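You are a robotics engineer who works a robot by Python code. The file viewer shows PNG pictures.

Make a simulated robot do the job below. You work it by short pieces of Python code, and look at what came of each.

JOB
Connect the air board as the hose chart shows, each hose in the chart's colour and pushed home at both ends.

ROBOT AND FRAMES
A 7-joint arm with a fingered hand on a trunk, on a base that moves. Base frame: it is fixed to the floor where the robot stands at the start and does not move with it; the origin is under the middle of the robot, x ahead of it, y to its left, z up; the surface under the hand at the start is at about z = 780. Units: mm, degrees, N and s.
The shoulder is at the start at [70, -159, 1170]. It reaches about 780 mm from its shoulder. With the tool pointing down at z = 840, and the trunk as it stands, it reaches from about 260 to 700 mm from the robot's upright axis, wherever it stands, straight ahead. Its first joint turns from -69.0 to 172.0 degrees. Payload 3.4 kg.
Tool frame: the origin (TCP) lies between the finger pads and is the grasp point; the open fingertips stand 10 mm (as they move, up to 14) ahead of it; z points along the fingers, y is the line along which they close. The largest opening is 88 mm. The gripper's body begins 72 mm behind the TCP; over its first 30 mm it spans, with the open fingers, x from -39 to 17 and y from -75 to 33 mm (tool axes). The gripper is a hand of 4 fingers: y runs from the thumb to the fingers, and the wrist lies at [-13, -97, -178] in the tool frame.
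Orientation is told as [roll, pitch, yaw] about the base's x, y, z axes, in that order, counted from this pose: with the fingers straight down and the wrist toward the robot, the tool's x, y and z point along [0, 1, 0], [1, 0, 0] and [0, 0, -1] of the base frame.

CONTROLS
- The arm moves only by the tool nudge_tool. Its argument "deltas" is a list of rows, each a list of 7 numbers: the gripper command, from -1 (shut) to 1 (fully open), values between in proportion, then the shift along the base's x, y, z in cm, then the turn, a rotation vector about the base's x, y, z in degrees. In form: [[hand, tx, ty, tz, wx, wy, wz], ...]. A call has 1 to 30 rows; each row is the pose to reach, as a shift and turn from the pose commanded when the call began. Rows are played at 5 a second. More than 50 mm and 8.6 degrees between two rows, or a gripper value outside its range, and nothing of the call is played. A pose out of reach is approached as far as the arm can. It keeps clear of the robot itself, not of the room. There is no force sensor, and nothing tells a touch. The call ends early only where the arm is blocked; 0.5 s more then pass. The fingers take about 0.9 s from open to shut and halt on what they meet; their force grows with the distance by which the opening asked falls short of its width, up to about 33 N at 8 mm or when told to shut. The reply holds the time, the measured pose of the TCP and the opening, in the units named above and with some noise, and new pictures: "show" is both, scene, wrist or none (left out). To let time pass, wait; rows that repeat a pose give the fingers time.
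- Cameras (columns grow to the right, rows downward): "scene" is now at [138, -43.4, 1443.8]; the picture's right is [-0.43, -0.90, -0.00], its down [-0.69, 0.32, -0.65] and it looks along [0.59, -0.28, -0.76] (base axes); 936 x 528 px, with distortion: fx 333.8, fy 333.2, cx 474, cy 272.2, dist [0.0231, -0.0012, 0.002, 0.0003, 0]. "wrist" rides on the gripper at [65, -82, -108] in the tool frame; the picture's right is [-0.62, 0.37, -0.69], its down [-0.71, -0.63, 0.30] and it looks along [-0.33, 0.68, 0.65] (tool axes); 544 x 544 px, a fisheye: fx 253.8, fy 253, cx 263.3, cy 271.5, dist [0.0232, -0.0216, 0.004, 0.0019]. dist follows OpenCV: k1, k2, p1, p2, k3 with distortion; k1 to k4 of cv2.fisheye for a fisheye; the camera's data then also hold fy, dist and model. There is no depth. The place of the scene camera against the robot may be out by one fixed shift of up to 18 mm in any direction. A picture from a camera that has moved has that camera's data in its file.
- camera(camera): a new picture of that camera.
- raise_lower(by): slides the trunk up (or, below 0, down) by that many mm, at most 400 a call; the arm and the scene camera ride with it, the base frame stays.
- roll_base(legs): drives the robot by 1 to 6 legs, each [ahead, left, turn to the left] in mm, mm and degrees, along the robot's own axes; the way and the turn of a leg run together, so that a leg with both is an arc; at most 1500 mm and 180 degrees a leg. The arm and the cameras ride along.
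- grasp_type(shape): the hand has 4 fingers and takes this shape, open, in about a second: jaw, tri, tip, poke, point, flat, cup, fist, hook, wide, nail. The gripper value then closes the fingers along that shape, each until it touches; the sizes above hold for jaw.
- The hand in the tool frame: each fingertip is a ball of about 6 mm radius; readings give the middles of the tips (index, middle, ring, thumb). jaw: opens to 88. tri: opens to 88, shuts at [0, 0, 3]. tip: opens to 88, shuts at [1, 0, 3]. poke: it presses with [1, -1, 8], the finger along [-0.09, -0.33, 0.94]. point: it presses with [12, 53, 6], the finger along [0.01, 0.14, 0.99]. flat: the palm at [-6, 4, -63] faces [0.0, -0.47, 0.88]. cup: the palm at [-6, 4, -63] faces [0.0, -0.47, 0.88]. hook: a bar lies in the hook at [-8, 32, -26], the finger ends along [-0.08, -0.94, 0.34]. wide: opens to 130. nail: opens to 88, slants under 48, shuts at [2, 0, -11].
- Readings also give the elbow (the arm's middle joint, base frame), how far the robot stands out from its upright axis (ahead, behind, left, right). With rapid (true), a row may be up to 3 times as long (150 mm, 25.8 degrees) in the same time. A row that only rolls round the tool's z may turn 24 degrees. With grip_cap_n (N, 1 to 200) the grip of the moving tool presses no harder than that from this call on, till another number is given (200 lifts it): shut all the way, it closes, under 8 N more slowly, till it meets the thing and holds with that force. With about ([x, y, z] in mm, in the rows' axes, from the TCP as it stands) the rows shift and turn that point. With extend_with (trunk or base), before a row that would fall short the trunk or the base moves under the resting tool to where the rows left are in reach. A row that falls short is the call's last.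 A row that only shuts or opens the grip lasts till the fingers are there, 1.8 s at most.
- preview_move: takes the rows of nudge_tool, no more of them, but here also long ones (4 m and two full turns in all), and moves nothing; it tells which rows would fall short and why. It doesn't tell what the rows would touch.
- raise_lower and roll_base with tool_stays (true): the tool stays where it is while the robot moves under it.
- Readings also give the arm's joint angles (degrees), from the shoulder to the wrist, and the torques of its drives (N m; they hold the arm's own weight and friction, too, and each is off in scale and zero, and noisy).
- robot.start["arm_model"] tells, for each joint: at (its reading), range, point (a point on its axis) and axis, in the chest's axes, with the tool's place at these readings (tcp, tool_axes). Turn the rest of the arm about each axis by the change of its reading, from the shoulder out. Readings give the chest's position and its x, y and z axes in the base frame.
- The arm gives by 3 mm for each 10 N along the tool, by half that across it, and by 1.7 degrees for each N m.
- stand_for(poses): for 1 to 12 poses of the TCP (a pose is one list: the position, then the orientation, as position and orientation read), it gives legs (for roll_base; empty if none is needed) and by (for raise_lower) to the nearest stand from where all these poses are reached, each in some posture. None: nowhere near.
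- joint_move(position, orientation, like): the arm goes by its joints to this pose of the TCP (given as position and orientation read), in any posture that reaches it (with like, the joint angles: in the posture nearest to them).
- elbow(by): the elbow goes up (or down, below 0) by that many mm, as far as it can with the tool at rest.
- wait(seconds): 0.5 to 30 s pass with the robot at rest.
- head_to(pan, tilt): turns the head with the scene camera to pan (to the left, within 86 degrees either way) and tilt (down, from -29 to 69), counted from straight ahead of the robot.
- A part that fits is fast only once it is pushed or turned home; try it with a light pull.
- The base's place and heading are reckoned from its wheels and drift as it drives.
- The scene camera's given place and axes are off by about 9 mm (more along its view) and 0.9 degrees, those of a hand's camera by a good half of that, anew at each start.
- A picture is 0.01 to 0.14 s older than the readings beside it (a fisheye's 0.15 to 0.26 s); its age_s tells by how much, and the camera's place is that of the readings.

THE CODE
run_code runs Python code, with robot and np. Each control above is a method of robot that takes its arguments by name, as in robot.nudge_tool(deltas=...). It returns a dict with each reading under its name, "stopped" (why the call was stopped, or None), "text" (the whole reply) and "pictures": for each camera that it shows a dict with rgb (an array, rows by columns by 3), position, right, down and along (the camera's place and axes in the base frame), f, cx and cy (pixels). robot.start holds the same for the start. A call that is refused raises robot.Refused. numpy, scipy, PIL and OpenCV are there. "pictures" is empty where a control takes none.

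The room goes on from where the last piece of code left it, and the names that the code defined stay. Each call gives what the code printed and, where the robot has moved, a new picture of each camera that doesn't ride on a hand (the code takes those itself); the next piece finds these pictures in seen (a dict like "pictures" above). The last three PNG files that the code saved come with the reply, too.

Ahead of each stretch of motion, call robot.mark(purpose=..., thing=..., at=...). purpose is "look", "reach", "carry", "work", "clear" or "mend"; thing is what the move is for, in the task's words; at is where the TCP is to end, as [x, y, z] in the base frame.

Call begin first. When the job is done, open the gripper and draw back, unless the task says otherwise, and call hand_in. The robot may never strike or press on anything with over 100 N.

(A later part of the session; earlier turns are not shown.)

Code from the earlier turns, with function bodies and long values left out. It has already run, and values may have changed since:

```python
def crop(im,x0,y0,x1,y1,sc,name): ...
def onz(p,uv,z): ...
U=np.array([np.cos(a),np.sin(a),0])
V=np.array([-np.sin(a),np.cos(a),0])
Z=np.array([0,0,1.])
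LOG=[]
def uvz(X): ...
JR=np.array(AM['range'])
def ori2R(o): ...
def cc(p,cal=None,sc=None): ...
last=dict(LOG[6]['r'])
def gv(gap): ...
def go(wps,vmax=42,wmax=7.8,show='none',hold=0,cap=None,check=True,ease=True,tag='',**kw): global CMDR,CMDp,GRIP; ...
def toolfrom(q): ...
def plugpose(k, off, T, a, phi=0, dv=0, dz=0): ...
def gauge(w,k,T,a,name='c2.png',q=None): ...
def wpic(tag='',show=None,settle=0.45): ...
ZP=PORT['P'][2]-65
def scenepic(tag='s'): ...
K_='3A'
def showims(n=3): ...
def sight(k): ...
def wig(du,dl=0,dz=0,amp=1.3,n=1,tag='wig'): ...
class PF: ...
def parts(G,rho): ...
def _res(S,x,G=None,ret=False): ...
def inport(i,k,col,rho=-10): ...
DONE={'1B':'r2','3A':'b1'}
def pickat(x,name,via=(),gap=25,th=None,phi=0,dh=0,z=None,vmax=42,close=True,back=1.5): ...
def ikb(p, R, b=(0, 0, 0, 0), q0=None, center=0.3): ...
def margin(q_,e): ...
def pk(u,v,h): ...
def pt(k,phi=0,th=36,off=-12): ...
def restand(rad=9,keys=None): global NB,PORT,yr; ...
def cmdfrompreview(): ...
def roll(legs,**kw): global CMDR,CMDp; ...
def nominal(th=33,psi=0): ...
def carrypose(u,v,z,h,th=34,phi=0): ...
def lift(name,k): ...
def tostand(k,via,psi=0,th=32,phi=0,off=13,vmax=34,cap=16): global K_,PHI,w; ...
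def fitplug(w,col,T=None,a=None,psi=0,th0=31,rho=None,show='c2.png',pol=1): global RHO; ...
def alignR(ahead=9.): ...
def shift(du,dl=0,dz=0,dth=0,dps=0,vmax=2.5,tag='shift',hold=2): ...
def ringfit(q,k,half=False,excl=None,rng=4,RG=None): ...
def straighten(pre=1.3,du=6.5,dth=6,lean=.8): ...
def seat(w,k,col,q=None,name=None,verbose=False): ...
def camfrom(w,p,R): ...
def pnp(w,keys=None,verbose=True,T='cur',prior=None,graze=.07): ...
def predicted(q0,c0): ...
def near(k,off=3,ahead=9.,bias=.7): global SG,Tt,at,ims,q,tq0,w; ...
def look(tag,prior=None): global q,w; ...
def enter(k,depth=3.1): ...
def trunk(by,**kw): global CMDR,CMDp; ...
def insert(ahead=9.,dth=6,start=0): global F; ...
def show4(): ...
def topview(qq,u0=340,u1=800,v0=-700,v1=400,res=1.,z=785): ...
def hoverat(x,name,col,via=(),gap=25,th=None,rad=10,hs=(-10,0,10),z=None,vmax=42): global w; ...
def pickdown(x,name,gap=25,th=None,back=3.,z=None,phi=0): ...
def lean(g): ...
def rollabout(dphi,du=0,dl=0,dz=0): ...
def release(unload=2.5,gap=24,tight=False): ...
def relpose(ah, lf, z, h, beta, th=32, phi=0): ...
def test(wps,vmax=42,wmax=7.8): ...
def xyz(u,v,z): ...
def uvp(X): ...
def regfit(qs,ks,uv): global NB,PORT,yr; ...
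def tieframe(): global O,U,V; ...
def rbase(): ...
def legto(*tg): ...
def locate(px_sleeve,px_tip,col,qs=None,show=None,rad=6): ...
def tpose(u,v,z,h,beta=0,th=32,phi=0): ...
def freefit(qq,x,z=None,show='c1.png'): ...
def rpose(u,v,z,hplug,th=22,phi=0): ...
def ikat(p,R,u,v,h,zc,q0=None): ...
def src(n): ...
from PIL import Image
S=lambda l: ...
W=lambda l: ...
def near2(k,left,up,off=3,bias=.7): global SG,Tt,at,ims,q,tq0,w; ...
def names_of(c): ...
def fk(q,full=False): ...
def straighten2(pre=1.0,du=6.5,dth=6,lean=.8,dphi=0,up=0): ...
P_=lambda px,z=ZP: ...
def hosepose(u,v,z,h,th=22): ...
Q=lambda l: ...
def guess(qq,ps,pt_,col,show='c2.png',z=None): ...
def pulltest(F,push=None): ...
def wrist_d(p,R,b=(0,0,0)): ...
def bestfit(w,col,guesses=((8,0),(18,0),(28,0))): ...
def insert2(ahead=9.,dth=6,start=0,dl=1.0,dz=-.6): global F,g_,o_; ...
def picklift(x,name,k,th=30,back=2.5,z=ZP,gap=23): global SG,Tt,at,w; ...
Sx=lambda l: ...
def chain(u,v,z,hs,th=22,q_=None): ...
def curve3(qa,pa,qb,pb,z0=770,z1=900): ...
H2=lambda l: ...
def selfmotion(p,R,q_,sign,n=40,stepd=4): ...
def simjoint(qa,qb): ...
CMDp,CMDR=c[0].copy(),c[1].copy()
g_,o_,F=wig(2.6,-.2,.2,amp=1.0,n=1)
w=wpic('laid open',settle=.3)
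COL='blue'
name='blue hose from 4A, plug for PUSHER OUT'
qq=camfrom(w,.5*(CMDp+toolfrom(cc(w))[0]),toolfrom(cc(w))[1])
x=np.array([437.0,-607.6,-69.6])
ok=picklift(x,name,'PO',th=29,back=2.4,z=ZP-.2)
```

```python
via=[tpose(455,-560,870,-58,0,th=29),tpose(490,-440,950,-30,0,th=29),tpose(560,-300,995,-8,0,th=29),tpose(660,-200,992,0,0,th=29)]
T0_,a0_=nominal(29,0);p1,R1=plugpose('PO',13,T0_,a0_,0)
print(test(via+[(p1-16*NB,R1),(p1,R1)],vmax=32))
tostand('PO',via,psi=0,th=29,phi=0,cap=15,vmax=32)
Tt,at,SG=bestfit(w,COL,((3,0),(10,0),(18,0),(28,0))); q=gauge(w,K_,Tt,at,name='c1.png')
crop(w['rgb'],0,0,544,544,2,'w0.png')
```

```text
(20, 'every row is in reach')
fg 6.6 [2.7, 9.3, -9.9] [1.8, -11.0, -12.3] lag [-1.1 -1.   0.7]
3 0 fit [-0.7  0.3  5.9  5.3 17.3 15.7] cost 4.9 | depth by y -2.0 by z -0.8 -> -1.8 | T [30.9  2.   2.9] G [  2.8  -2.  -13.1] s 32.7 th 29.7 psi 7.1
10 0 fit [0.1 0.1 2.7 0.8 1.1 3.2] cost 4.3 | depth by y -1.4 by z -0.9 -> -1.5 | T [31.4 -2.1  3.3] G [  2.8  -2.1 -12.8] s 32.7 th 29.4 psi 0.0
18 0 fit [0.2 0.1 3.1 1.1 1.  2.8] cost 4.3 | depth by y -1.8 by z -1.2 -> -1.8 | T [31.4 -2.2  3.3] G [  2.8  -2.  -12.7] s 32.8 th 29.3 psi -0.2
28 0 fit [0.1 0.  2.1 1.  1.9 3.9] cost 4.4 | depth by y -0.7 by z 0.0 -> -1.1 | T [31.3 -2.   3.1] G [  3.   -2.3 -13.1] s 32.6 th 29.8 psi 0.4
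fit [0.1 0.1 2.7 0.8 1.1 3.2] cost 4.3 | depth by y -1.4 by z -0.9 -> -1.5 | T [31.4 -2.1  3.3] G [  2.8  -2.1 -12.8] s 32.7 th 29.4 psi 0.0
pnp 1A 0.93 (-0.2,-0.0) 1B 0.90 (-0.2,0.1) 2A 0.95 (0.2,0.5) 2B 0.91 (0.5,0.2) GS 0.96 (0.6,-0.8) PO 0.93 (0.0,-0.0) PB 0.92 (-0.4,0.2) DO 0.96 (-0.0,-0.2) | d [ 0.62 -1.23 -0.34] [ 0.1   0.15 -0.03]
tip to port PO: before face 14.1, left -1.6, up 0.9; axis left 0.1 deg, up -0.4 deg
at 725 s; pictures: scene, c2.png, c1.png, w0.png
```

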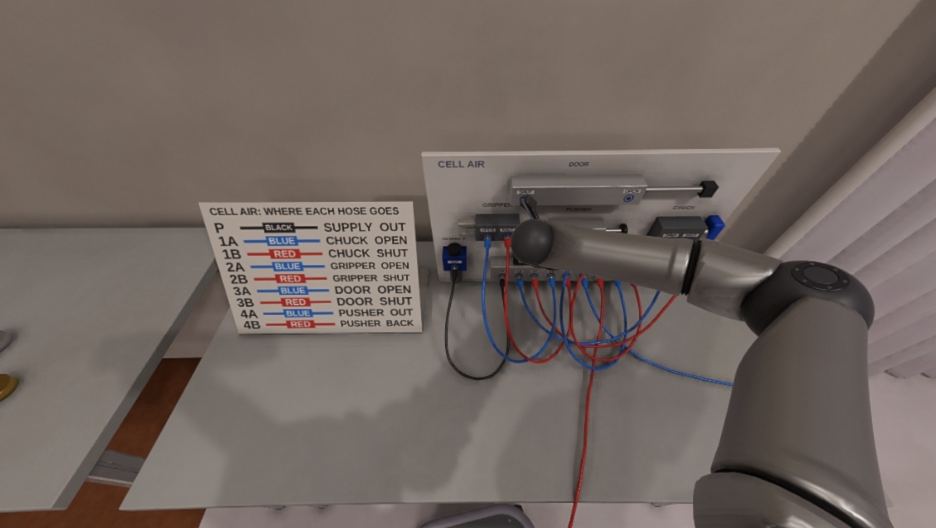

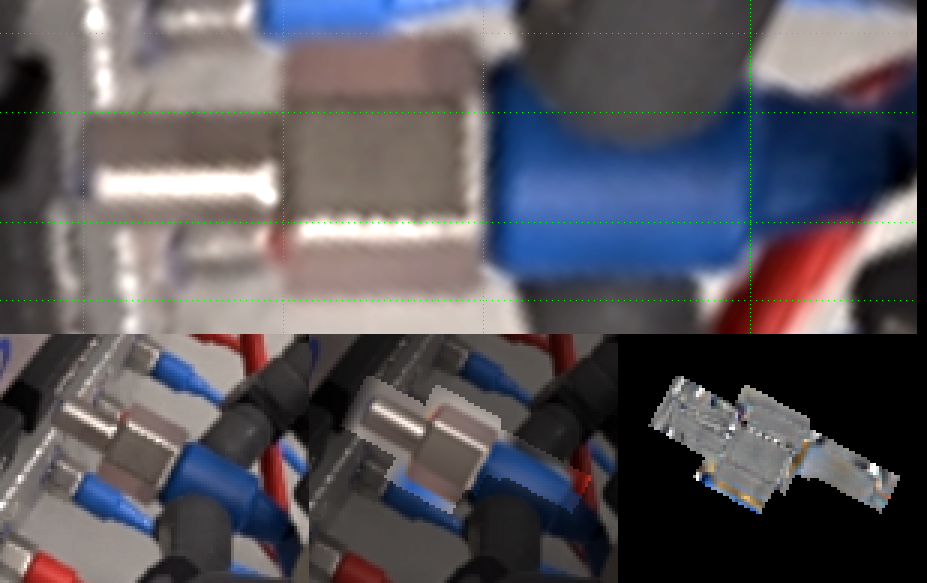

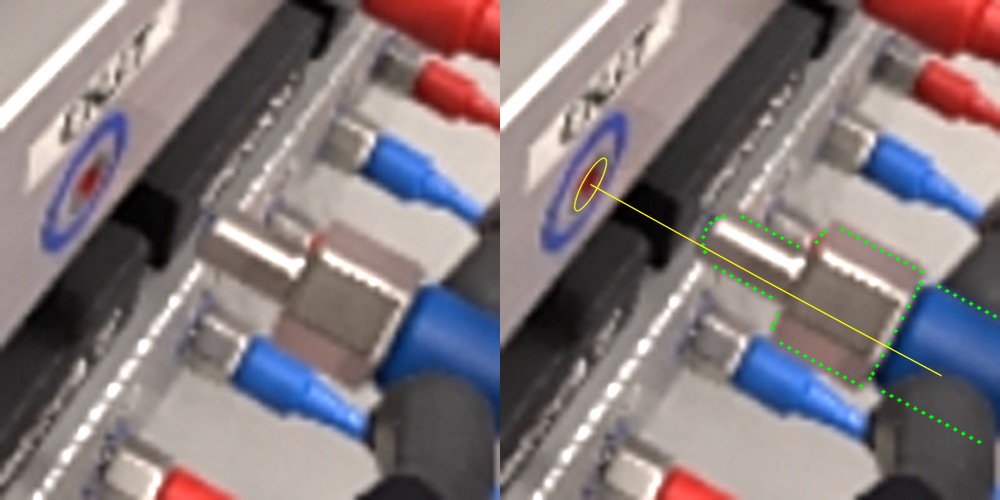

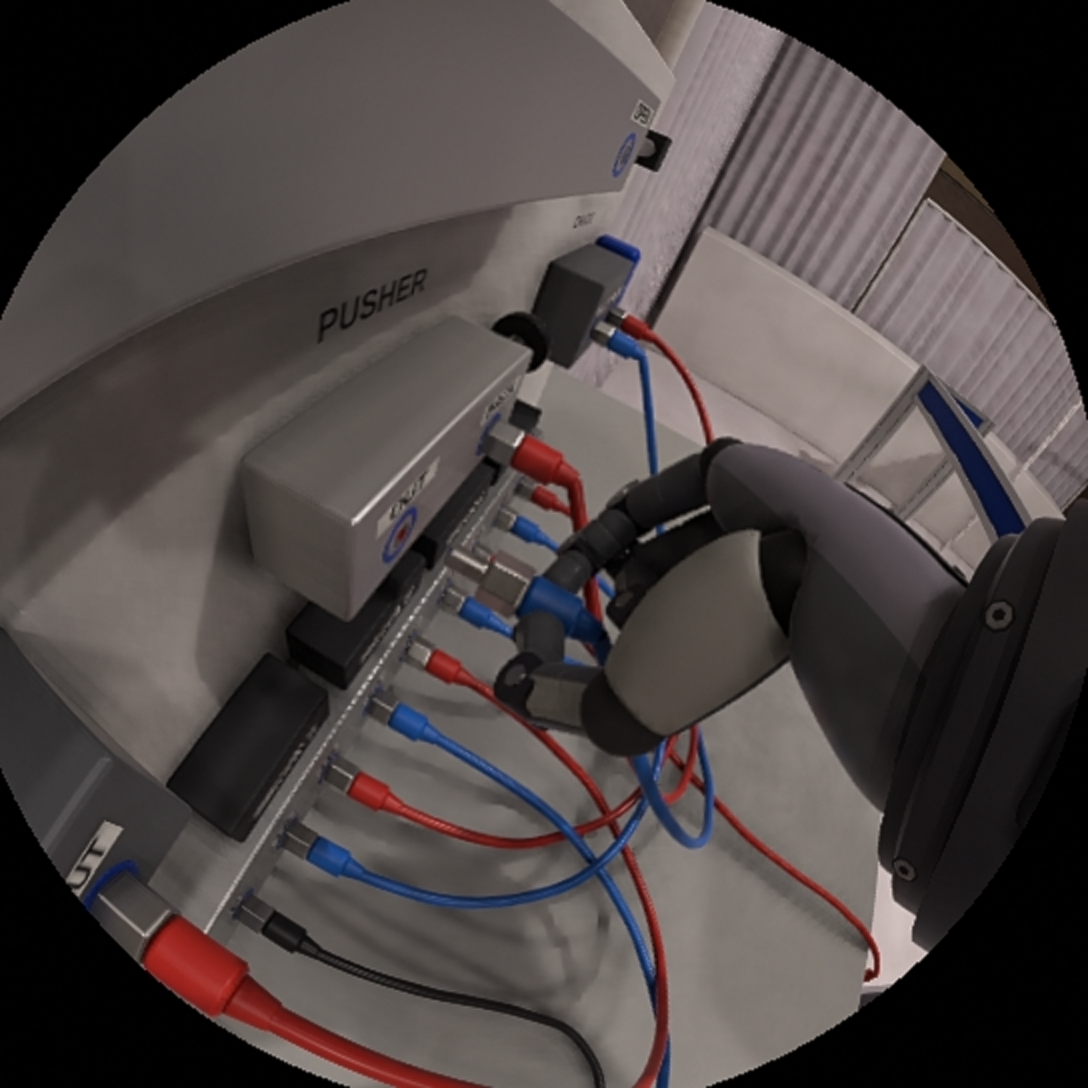

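```python
ids=[i for i,p in enumerate(LOG) if str(p.get('tag')).endswith(' stand')]
print([(i,LOG[i]['tag']) for i in ids])
tiles=[]
for i in ids[-8:]:
    tiles.append(np.array(Image.fromarray(LOG[i]['rgb'][215:315,150:250]).resize((350,350),Image.BICUBIC)))
Image.fromarray(np.vstack([np.hstack(tiles[:4]),np.hstack(tiles[4:])])).save('c1.png')
```

```text
[(12, '4B stand'), (52, '1B stand'), (62, '1B stand'), (80, '3A stand'), (91, '3A stand'), (113, '2B stand'), (121, 'P stand'), (129, 'SO stand'), (138, '4A stand'), (146, '2A stand'), (156, '3B stand'), (192, '4B stand'), (216, '1A stand'), (231, '1A stand'), (255, 'CO stand'), (266, 'GO stand'), (283, 'CS stand'), (296, 'GS stand'), (318, 'PB stand'), (334, 'PO stand')]
at 725 s; pictures: c1.png
```

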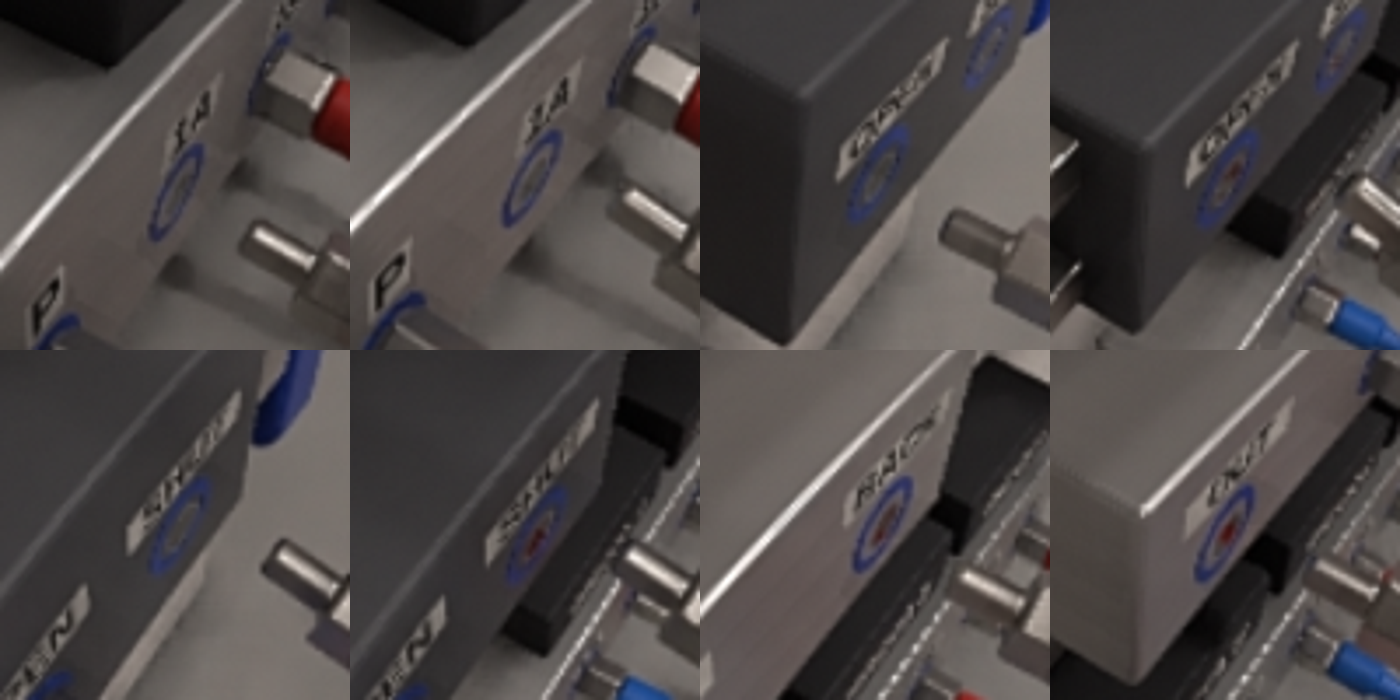

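```python
r_=insert2(ahead=9.,dth=6,dl=.6,dz=-.5);print(r_)
show4()
```

```text
lean kept 0.0 deg
fit [ 0.   0.2  2.  -0.2 -4.6  2. ] cost 4.4 | depth by y -2.6 by z -2.5 -> -2.4 | T [32.1 -3.   2.6] G [  2.7  -1.9 -12.2] s 32.9 th 26.7 psi -1.8
depth change -1.2
pnp 1B 0.92 (0.1,0.2) 2A 0.89 (0.4,0.2) 2B 0.88 (0.1,0.2) GS 0.94 (0.1,-1.4) PO 0.91 (-0.0,-0.0) PB 0.89 (-0.5,0.4) DO 0.96 (-0.0,-0.1) | d [ 0.32 -0.44 -0.35] [ 0.13  0.29 -0.05]
tip to port PO: before face 3.0, left 0.2, up 0.0; axis left 1.2 deg, up 1.7 deg
enter: gap 10.1 off 0.2 | F [ 2.4  0.5 -0.1] fg 6.6 | pinch before 29.7 left -0.3 up -1.0 | tip(est) before -3.1 deep -0.2 across 0.3 | cam before 23 | 8 rings
straighten: gap 5.6 off -0.3 | F [6.5 1.4 0.8] fg 6.6 | pinch before 25.3 left -0.0 up 0.2 | tip(est) before -7.3 deep -4.3 across -1.7 | cam before 32 | 8 rings
wig: gap -0.2 off 2.5 | F [10.7  2.9 -0.1] fg 6.8 | pinch before 18.3 left -0.1 up 0.3 | tip(est) before -14.3 deep -4.3 across -1.9 | cam before 25 | 6 rings
home
at 731 s; pictures: scene, c1.png
```

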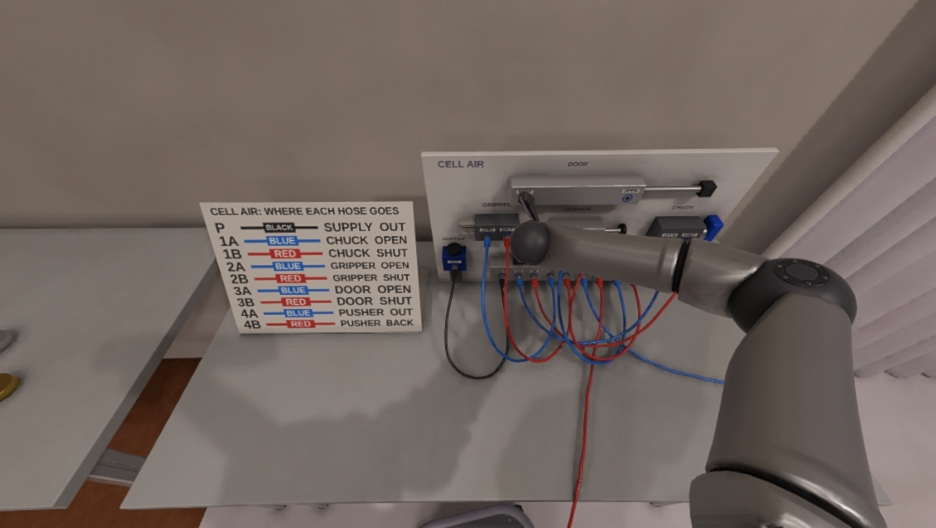

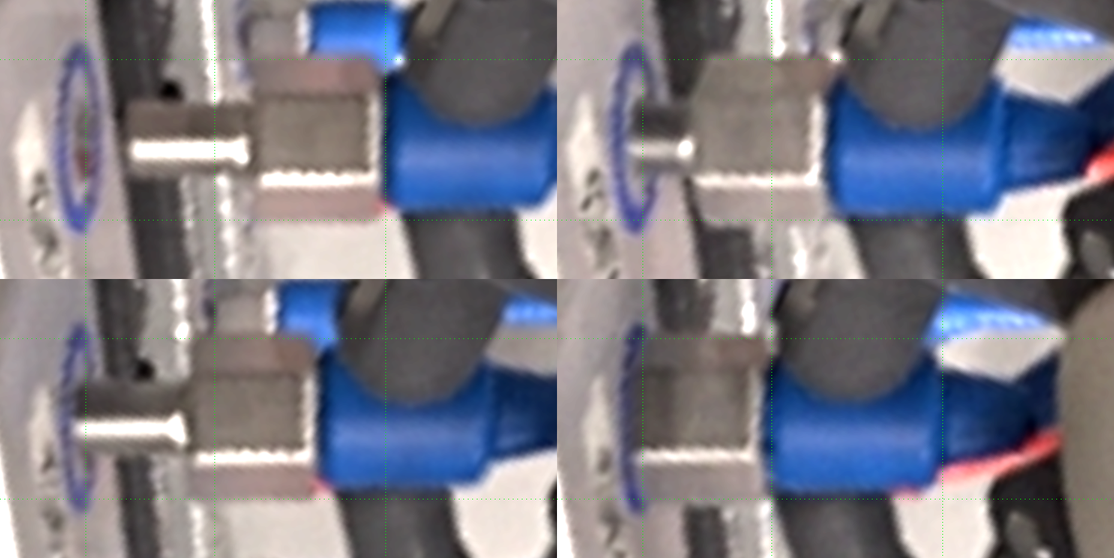

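```python
pulltest(np.array([F[0],.5*F[1],.4*F[2]]))
showims(2)
```

```text
pushed with [13.2  3.2 -0.5]
pull: gap -0.1 off 0.4 | F [-4.5  0.6  0.2] fg 6.9 | pinch before 21.1 left 0.2 up -0.7 | tip(est) before -11.5 deep -3.9 across -0.9 | cam before 29 | 8 rings
at 732 s; pictures: scene, c1.png
```

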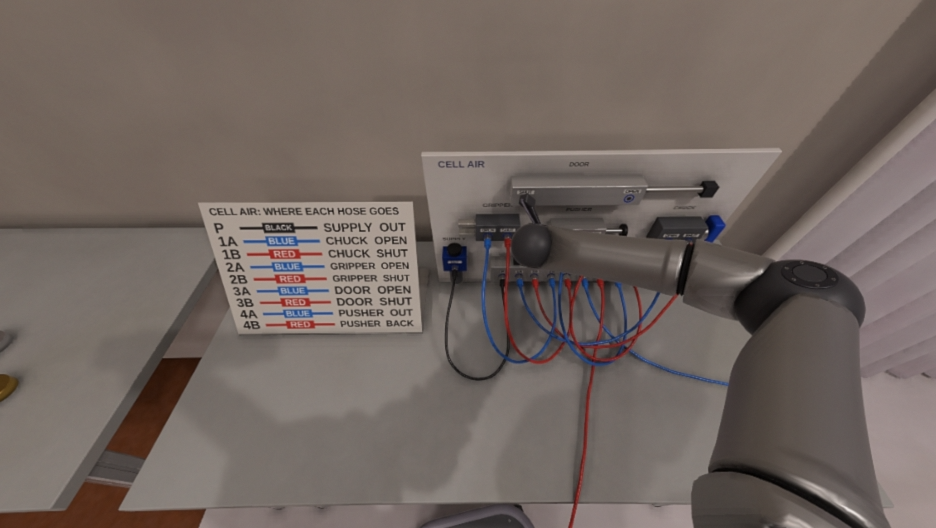

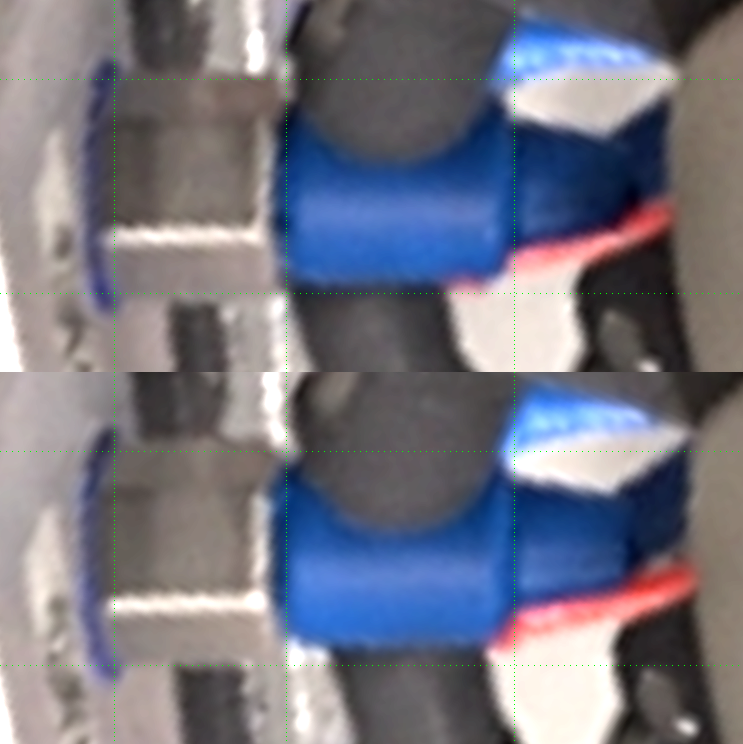

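```python
DONE['PO']='b2'
out=release(unload=2.2)
for i in range(300,320):
    p=LOG[i];r_=p['r']
    R_=ori2R(r_['orientation']);xx=R_[:,0]
    print(i,p['cam'],p['tag'],uvp(np.array(r_['position'])).round(0),'h %.0f'%np.degrees(np.arctan2(xx@V,xx@U)),np.round(r_['joint angles']),r_['clock'],round(r_['chest position'][2]))
qs=scenepic()
print(uvp(onz(qs,[(590,385),(585,430),(581,470),(577,502)],785.2)).round(0))
print(last['joint angles'],last['chest position'])
for (u_,v_) in ((375,-180),(420,-100),(450,-20),(450,40)):
    print(u_,v_,chain(u_,v_,790,[0,-15,-45,-70]),'|',chain(u_,v_,790,[0,30,60,90,120]),'|',chain(u_,v_,876,[0,-15,-45,-70]))
```

```text
300 wrist GS near [759. -60. 970.] h -2 [110.  28.  48.  91.  78.  78.  -8.] 640.1 1214
301 wrist GS enter [764. -62. 969.] h -2 [109.  28.  48.  89.  78.  77. -10.] 641.4 1214
302 wrist GS hop -4.4 [766. -59. 974.] h -2 [110.  28.  48.  88.  78.  78. -10.] 643.1 1214
303 wrist GS straighten [771. -55. 977.] h -2 [110.  28.  47.  92.  72.  76.  -2.] 645.0 1214
304 wrist GS wig [777. -57. 977.] h -2 [110.  27.  47.  90.  72.  75.  -3.] 647.3 1214
305 wrist GS wig [778. -56. 976.] h -2 [110.  27.  47.  90.  72.  75.  -3.] 648.4 1214
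306 wrist GS pull [776. -54. 976.] h -2 [110.  28.  47.  92.  72.  76.  -2.] 650.0 1213
307 scene s [776. -54. 976.] h -2 [110.  28.  47.  92.  72.  76.  -2.] 650.0 1213
308 wrist over r1 [ 505. -268.  810.] h 148 [ 115.   55.  -18.   94. -140.   48.   47.] 657.0 1214
309 scene s [ 505. -268.  810.] h 148 [ 115.   55.  -18.   94. -140.   48.   47.] 657.0 1214
310 wrist r1 wedge [ 380. -208.  776.] h 148 [ 114.   71.  -18.  114. -135.   27.   22.] 659.8 1218
311 wrist r1 up [ 400. -198.  866.] h 146 [ 130.   51.  -34.  122. -132.   43.   37.] 664.9 1215
312 scene s [ 400. -198.  866.] h 146 [ 130.   51.  -34.  122. -132.   43.   37.] 664.9 1215
313 wrist r1 laid [ 444. -148.  776.] h 119 [ 124.  108.   -4.  120. -130.   -7.   21.] 670.0 1218
314 wrist over r1 plug [438. -41. 836.] h 76 [ 78.  43.  23. 142. -22.  89.  -8.] 675.5 1215
315 wrist hover r1 [412. -72. 801.] h 49 [ 55.  40.  38. 135. -13. 110.   6.] 677.3 1215
316 wrist grip red hose from 4B, plug for PUSHER BACK [416. -66. 777.] h 49 [ 54.  38.  39. 129. -13. 106.   8.] 680.4 1215
317 wrist lifted [417. -68. 794.] h 49 [ 55.  39.  38. 133. -12. 108.   7.] 681.4 1215
318 wrist PB stand [ 751. -233.  965.] h 1 [ 92.  61.  69. 103.  44.  91. -21.] 685.5 1212
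319 wrist PB near [ 763. -238.  961.] h 0 [ 92.  60.  69.  99.  44.  89. -21.] 686.7 1212
[[ 554. -229.  785.]
 [ 468. -201.  785.]
 [ 402. -180.  785.]
 [ 355. -164.  785.]]
[90.7, 52.0, 71.6, 99.9, 41.0, 92.5, -13.8] [149.0, -49.8, 1198.3]
375 -180 0:  8/j4 -15: 10/j4 -45: 16/j4 -70: 21/j4 | 0:  8/j4 30:  6/j4 60:  7/j4 90: 11/j4 120: 17/j4 | 0:X  99  -15:X  69  -45:  0/j4 -70:  6/j4
420 -100 0: 17/j4 -15: 21/j4 -45: 28/j4 -70: 33/j4 | 0: 17/j4 30: 10/j4 60:  7/j4 90:  8/j4 120: 13/j4 | 0:  1/j4 -15:  6/j4 -45: 14/j4 -70: 20/j4
450 -20 0: 21/j2 -15: 23/j2 -45: 30/j2 -70: 36/j6 | 0: 21/j2 30: 19/j2 60: 13/j4 90: 11/j4 120: 15/j4 | 0: 16/j4 -15: 21/j4 -45: 31/j4 -70: 35/j6
450 40 0: 16/j2 -15: 17/j2 -45: 22/j2 -70: 28/j2 | 0: 16/j2 30: 15/j2 60: 19/j4 90: 14/j4 120: 16/j4 | 0: 16/j2 -15: 17/j2 -45: 23/j2 -70: 29/j6
at 734 s; pictures: scene
```

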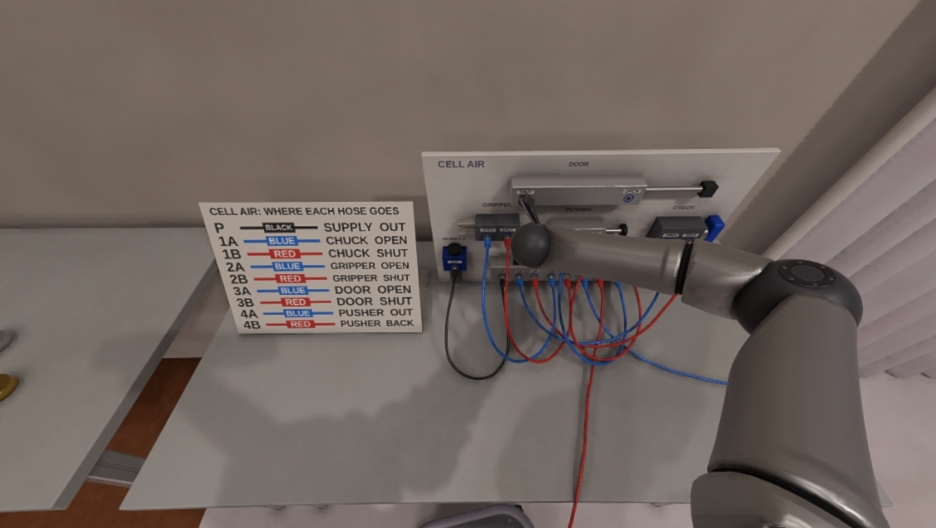

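```python
for th_ in (10,0,-12):
  for (u_,v_,z_) in ((372,-170,790),(380,-160,830),(400,-130,876),(470,0,876),(450,-60,790)):
    print(th_,u_,v_,z_,chain(u_,v_,z_,[0,-20,-35,-55],th=th_))
print(JR)
for th_ in (0,-10):
    wps=out+[hosepose(640,-175,1010,-8,20),hosepose(500,-185,920,-22,8),hosepose(405,-180,835,-28,th_)]
    print(th_,test(wps))
    wps+=[hosepose(372,-170,787,-28,th_),hosepose(374,-168,815,-28,th_),hosepose(395,-125,870,-40,th_),hosepose(470,0,870,-55,th_),hosepose(450,-60,790,-55,th_)]
    print(th_,test(wps))
```

```text
10 372 -170 790 0:  8/j4 -20: 11/j4 -35: 13/j4 -55: 16/j4
10 380 -160 830 0:  1/j4 -20:  4/j4 -35:  7/j4 -55: 11/j4
10 400 -130 876 0:X  31  -20:  2/j4 -35:  5/j4 -55:  9/j4
10 470 0 876 0: 23/j4 -20: 30/j4 -35: 33/j2 -55: 35/j6
10 450 -60 790 0: 25/j4 -20: 30/j4 -35: 34/j4 -55: 37/j4
0 372 -170 790 0:  9/j4 -20: 12/j4 -35: 14/j4 -55: 17/j4
0 380 -160 830 0:  2/j4 -20:  6/j4 -35:  8/j4 -55: 11/j4
0 400 -130 876 0:X   8  -20:  4/j4 -35:  6/j4 -55:  9/j4
0 470 0 876 0: 27/j4 -20: 32/j4 -35: 34/j4 -55: 36/j4
0 450 -60 790 0: 27/j4 -20: 32/j4 -35: 34/j4 -55: 37/j4
-12 372 -170 790 0: 12/j4 -20: 15/j4 -35: 17/j4 -55: 19/j4
-12 380 -160 830 0:  6/j4 -20:  9/j4 -35: 11/j4 -55: 14/j4
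-12 400 -130 876 0:  4/j4 -20:  8/j4 -35: 10/j4 -55: 11/j4
-12 470 0 876 0: 32/j4 -20: 34/j6 -35: 35/j6 -55: 36/j4
-12 450 -60 790 0: 32/j4 -20: 36/j4 -35: 37/j4 -55: 38/j4
[[ -66.  170.]
 [ -23.  147.]
 [-147.  147.]
 [   2.  144.]
 [-164.  164.]
 [-115.  115.]
 [-172.  172.]]
0 (11, 'every row is in reach')
0 (25, 'every row is in reach')
-10 (11, 'every row is in reach')
-10 (25, 'every row is in reach')
at 734 s; pictures: scene
```

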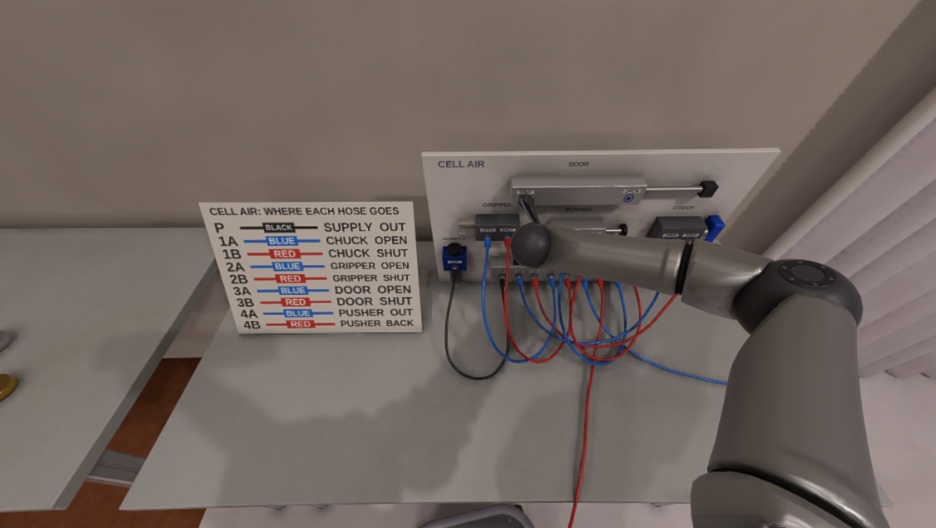

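```python
wps=out+[hosepose(640,-175,1010,-8,20),hosepose(500,-185,920,-20,8),hosepose(392,-176,826,-25,0)+(gv(18),)]
print(test(wps))
robot.mark(purpose='reach',thing='red hose from 3B',at=list(hosepose(372,-170,787,-25,0)[0]))
go(wps,hold=2)
w=wpic('over r4',settle=.1)
qq=camfrom(w,.5*(CMDp+toolfrom(cc(w))[0]),toolfrom(cc(w))[1])
print(last['joint angles'],uvp(np.array(last['elbow'])),uvp(np.array(last['position'])),last['chest position'])
crop(w['rgb'],0,0,544,544,2,'c1.png')
```

```text
(12, 'every row is in reach')
[89.3, 50.1, 36.5, 136.3, 71.3, 84.0, 38.0] [ 490.2 -309.  1169.4] [ 389.8 -176.3  813.6] [149.2, -49.5, 1196.9]
at 737 s; pictures: scene, c1.png
```

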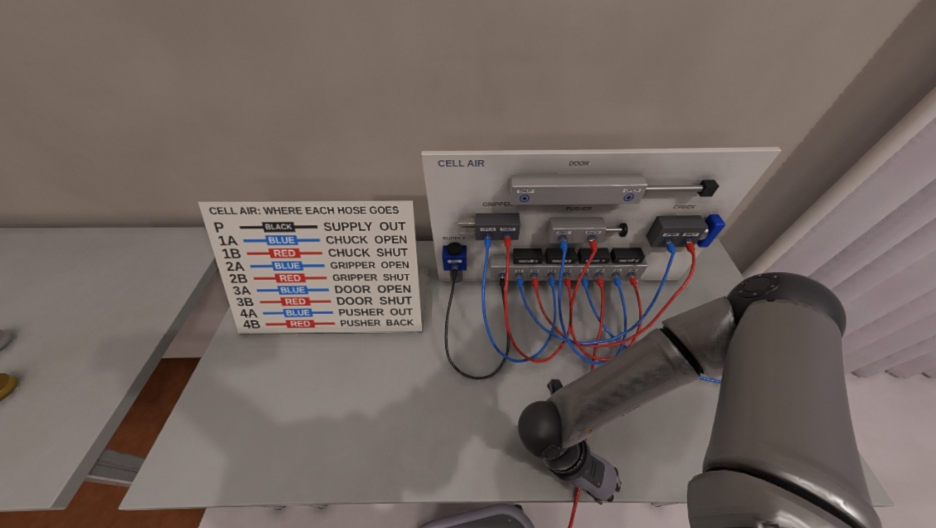

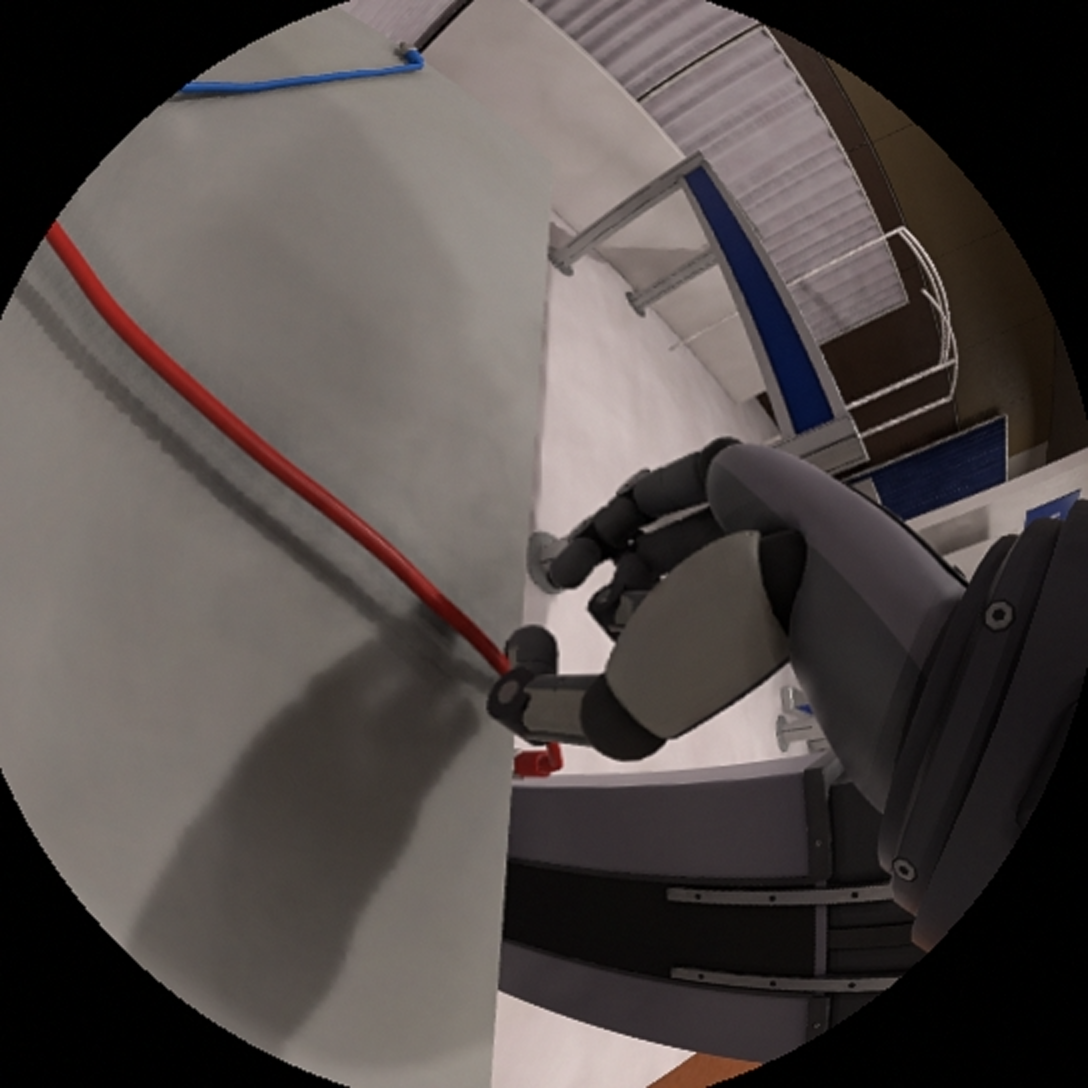

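```python
pts=np.array([[60,238],[110,310],[200,398],[300,482],[380,548],[440,603],[480,640],[505,667]])/2-.25
for z_ in (785.2,790,795,800): print(z_,uvp(onz(qq,pts,z_))[:,:2].round(0).tolist())
print('edge',uvp(onz(qq,np.array([[524,600],[510,800],[535,450]])/2,782)).round(0))
im=qs['rgb'].astype(float);red=im[...,0]-.5*(im[...,1]+im[...,2])
sp=[]
for y in (420,440,460,480,495,503,515,525):
    xs=np.arange(560,600);r_=np.clip(red[y,xs]-25,0,None);sp.append(((r_*xs).sum()/r_.sum(),y))
for z_ in (785.2,795): print(z_,uvp(onz(qs,sp,z_))[:,:2].round(0).tolist())
for z_ in (770,755,740,725): print('hinge',z_,uvp(onz(qq,[(278,380)],z_)).round(0))
```

```text
785.2 [[578.0, -243.0], [542.0, -227.0], [500.0, -214.0], [460.0, -204.0], [429.0, -195.0], [403.0, -185.0], [385.0, -177.0], [372.0, -171.0]]
790 [[575.0, -239.0], [540.0, -223.0], [499.0, -211.0], [461.0, -201.0], [431.0, -192.0], [406.0, -183.0], [389.0, -175.0], [377.0, -169.0]]
795 [[571.0, -235.0], [538.0, -219.0], [499.0, -207.0], [462.0, -198.0], [433.0, -189.0], [409.0, -180.0], [392.0, -173.0], [381.0, -167.0]]
800 [[568.0, -230.0], [536.0, -216.0], [498.0, -204.0], [463.0, -195.0], [435.0, -187.0], [413.0, -178.0], [396.0, -171.0], [385.0, -165.0]]
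edge [[ 363. -201.  782.]
 [ 362. -124.  782.]
 [ 363. -277.  782.]]
785.2 [[486.0, -207.0], [451.0, -197.0], [418.0, -186.0], [387.0, -175.0], [365.0, -166.0], [354.0, -161.0], [338.0, -153.0], [325.0, -147.0]]
795 [[483.0, -203.0], [448.0, -194.0], [416.0, -183.0], [386.0, -173.0], [364.0, -163.0], [353.0, -158.0], [337.0, -151.0], [324.0, -144.0]]
hinge 770 [[ 327. -142.  770.]]
hinge 755 [[ 311. -144.  755.]]
hinge 740 [[ 294. -146.  740.]]
hinge 725 [[ 278. -148.  725.]]
at 737 s; pictures: none, as the robot has not moved
```

```python
pg,Rg=hosepose(378,-170.8,788.4,-25,0)
go([(pg+12*Z,Rg,gv(18))],vmax=20);go([(pg,Rg)],vmax=7,hold=1);print('lag',uvz(np.array(last['position'])-CMDp))
go([(pg,Rg,-1)],hold=2,cap=5);print('gripped',last['finger_gap'],last['fingertips'][0],last['fingertips'][3])
w1=wpic('hose grip',settle=0)
robot.mark(purpose='carry',thing='red hose from 3B',at=list(hosepose(450,-60,790,-55,0)[0]))
go([(pg+18*Z,Rg)],vmax=8,ease=False);print('fg',last['finger_gap'],last['fingertips'][0],last['fingertips'][3])
w=wpic('hose lifted',settle=.1)
Image.fromarray(np.hstack([w1['rgb'][150:450,100:400],w['rgb'][150:450,100:400]])).resize((1400,700),Image.LANCZOS).save('c1.png')
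```

```text
lag [1.2 0.  1.3]
gripped 0.0 [4.3, 2.5, -10.5] [1.9, -12.4, -12.4]
fg 0.0 [3.2, 1.9, -10.3] [1.9, -12.4, -12.4]
at 742 s; pictures: scene, c1.png
```

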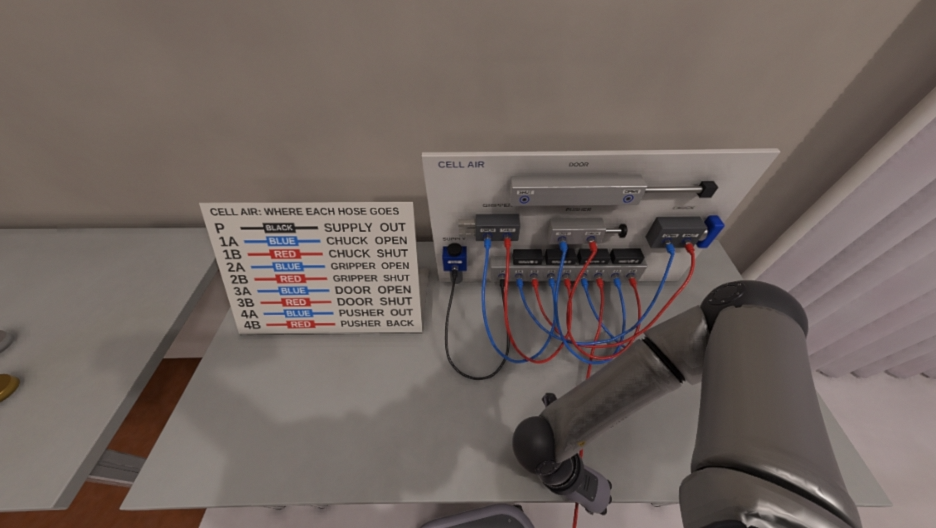

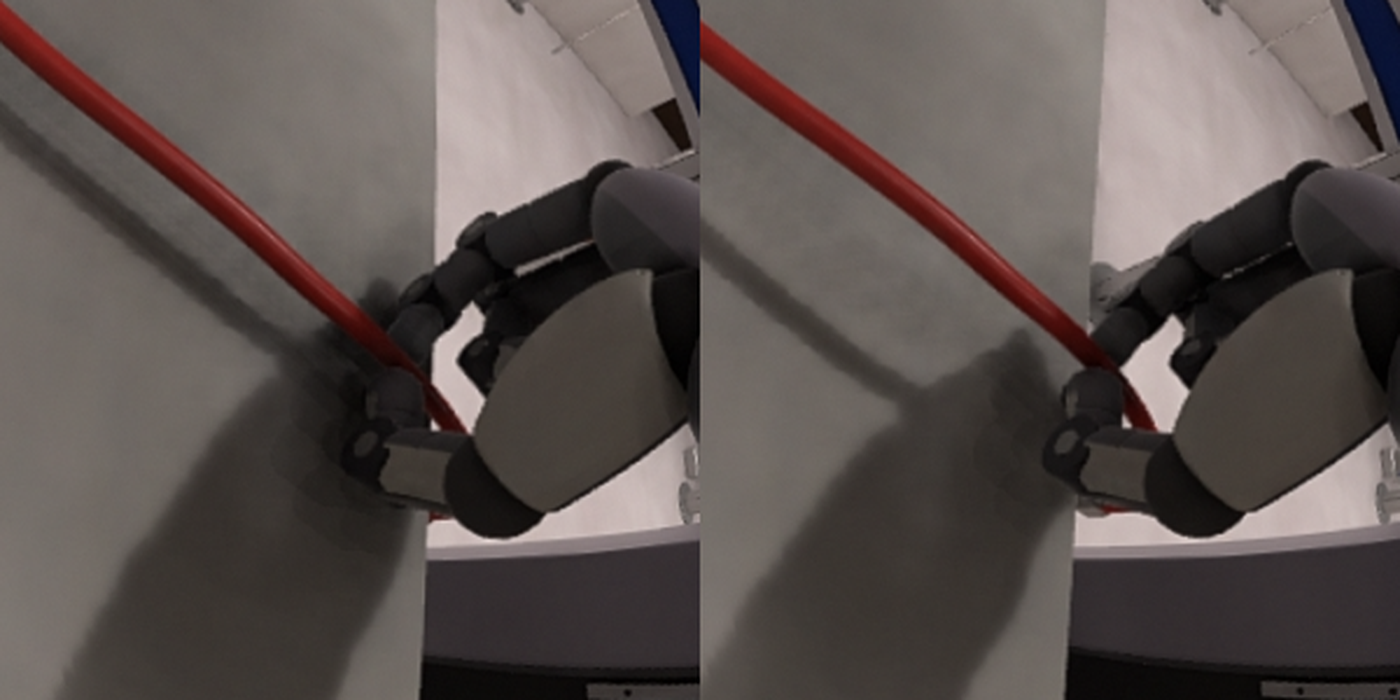

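```python
wps=[hosepose(383,-160,842,-30,0),hosepose(403,-115,872,-40,0),hosepose(468,-8,872,-55,0)]
print(test(wps,vmax=20))
go(wps,vmax=20,hold=2);print('fg',last['finger_gap'],last['fingertips'][0],last['fingertips'][3],last['joint angles'])
w=wpic('r4 up',settle=.4)
crop(w['rgb'],0,0,544,544,2,'c1.png')
```

```text
(12, 'every row is in reach')
fg 0.0 [3.2, 1.9, -10.3] [1.9, -12.4, -12.4] [86.6, 29.0, 63.5, 109.0, 108.8, 85.7, 52.0]
at 748 s; pictures: scene, c1.png
```

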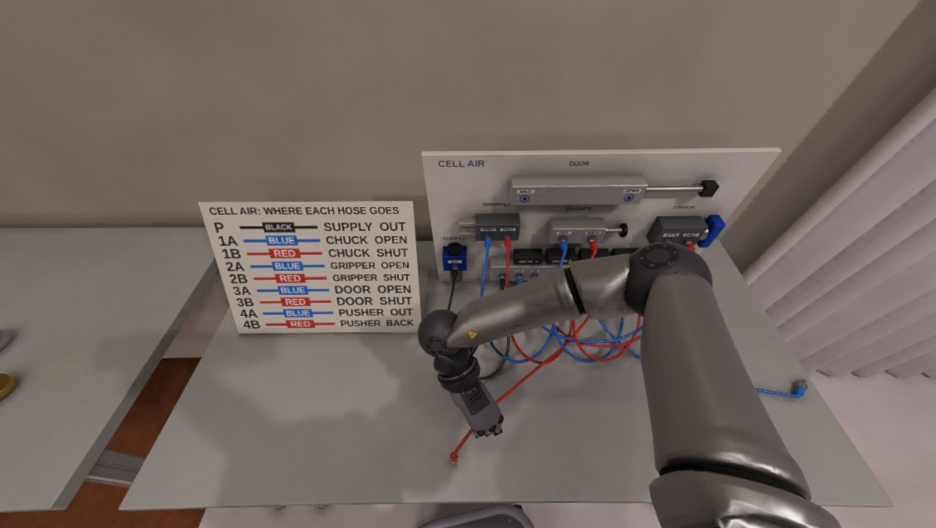

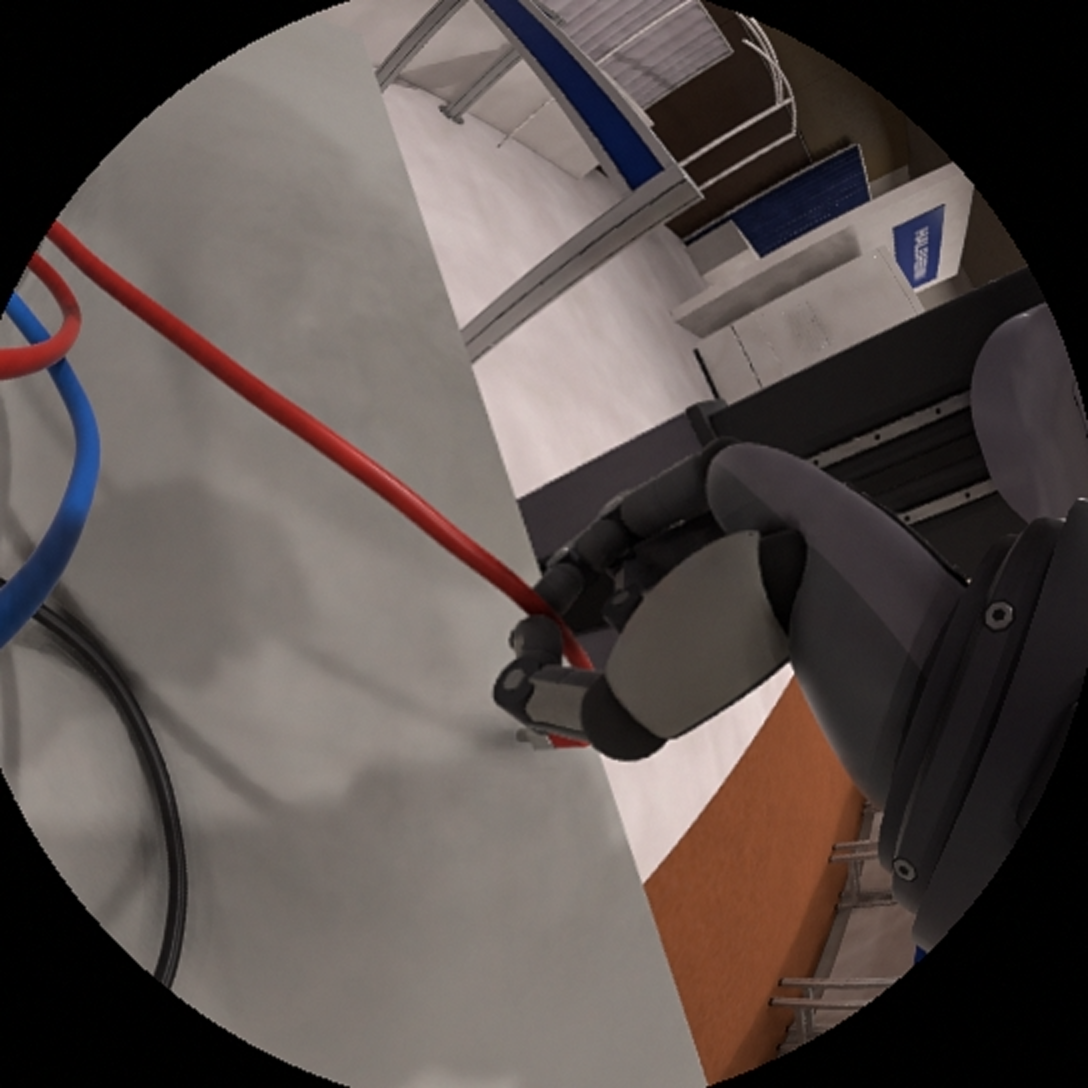

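```python
qq=camfrom(w,.5*(CMDp+toolfrom(cc(w))[0]),toolfrom(cc(w))[1]);qs=scenepic()
crop(qs['rgb'],420,410,510,480,10,'c1.png')
for z_ in (785,795,805,815): print(z_,uvp(onz(qq,[(259,367.5)],z_)).round(0),uvp(onz(qs,[(453,464)],z_)).round(0))
wps=[hosepose(488,-2,872,-60,8),hosepose(478,-22,838,-62,16),hosepose(464,-52,806,-64,22),hosepose(457,-68,790,-65,22)]
print(test(wps,vmax=14))
for (u_,v_) in ((425,0),(435,15),(415,0)):
    print(chain(u_,v_,790,[-60,-20,20,60,80,100,110],th=29),'|',chain(u_,v_,835,[-60,-20,20,60,80,100,110],th=29))
```

```text
785 [[417.  45. 785.]] [[409.  49. 785.]]
795 [[426.  42. 795.]] [[408.  49. 795.]]
805 [[435.  39. 805.]] [[406.  48. 805.]]
815 [[444.  36. 815.]] [[405.  48. 815.]]
(12, 'every row is in reach')
-60: 27/j2 -20: 16/j2 20: 13/j2 60: 13/j6 80: 11/j4 100: 12/j4 110: 13/j4 | -60: 28/j2 -20: 17/j2 20: 12/j2 60:  5/j4 80:  2/j4 100:  2/j4 110:  4/j4
-60: 25/j2 -20: 15/j2 20: 13/j2 60: 15/j6 80: 13/j4 100: 13/j4 110: 14/j4 | -60: 26/j2 -20: 16/j2 20: 12/j2 60:  7/j4 80:  3/j4 100:  4/j4 110:  5/j4
-60: 27/j2 -20: 16/j2 20: 12/j2 60: 11/j6 80: 11/j4 100: 11/j4 110: 12/j4 | -60: 28/j2 -20: 16/j2 20: 11/j2 60:  4/j4 80:  1/j4 100:  2/j4 110:  3/j4
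at 748 s; pictures: scene, c1.png
```

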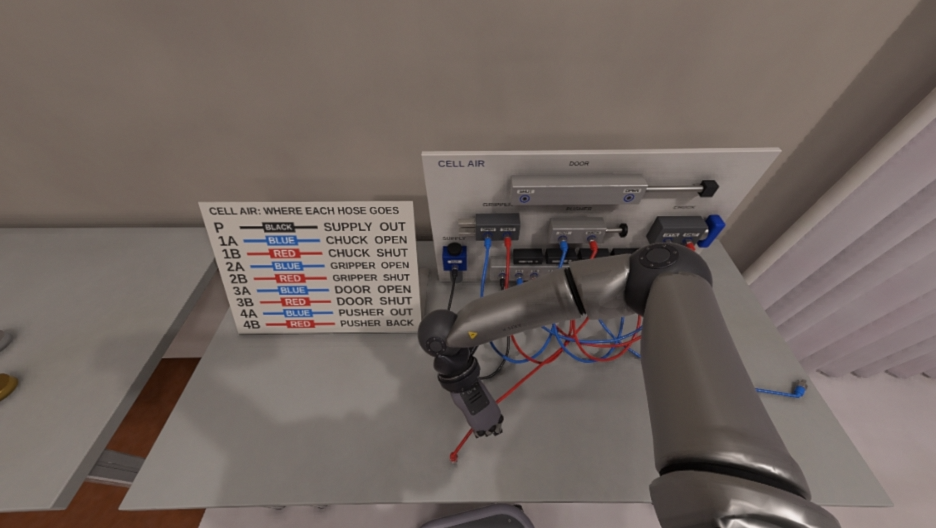

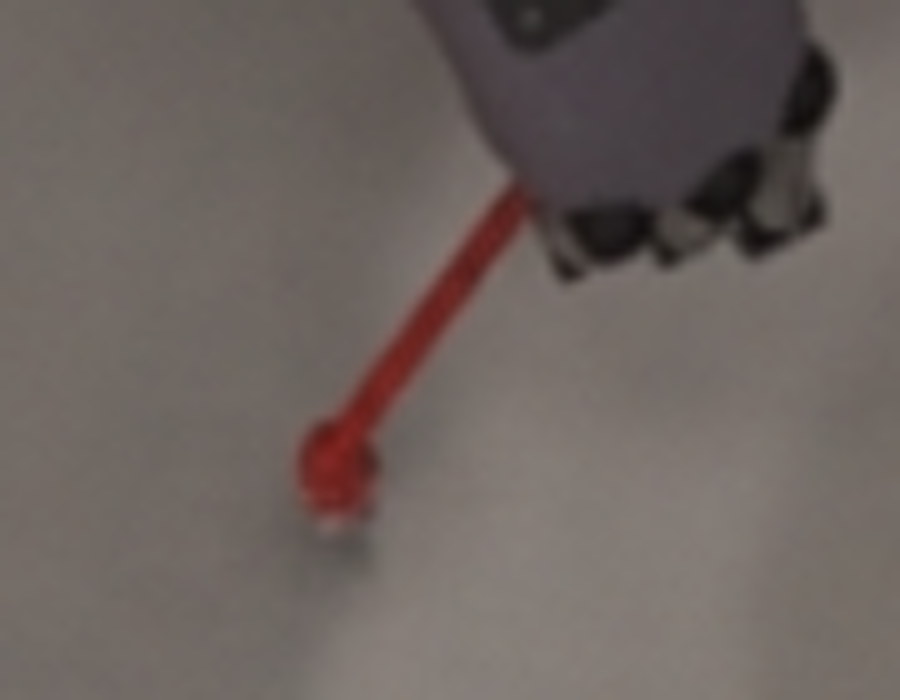

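```python
wps=[hosepose(478,-6,878,-57,3),hosepose(477,-16,856,-60,10),hosepose(472,-38,818,-63,18),hosepose(468,-54,790,-64,22)]
print(test(wps,vmax=12))
go(wps,vmax=12,hold=1)
w1=wpic('laid',settle=0)
robot.mark(purpose='clear',thing='red hose from 3B',at=list(CMDp+30*Z))
go([(CMDp,CMDR,gv(22))],hold=1)
w=wpic('laid open',settle=.3)
qq=camfrom(w,.5*(CMDp+toolfrom(cc(w))[0]),toolfrom(cc(w))[1])
crop(w['rgb'],0,0,544,544,2,'c1.png');print(last['joint angles'],last['chest position'])
```

```text
(11, 'every row is in reach')
[79.7, 20.2, 51.5, 98.4, 100.2, 83.2, 69.1] [148.7, -49.5, 1197.4]
at 752 s; pictures: scene, c1.png
```

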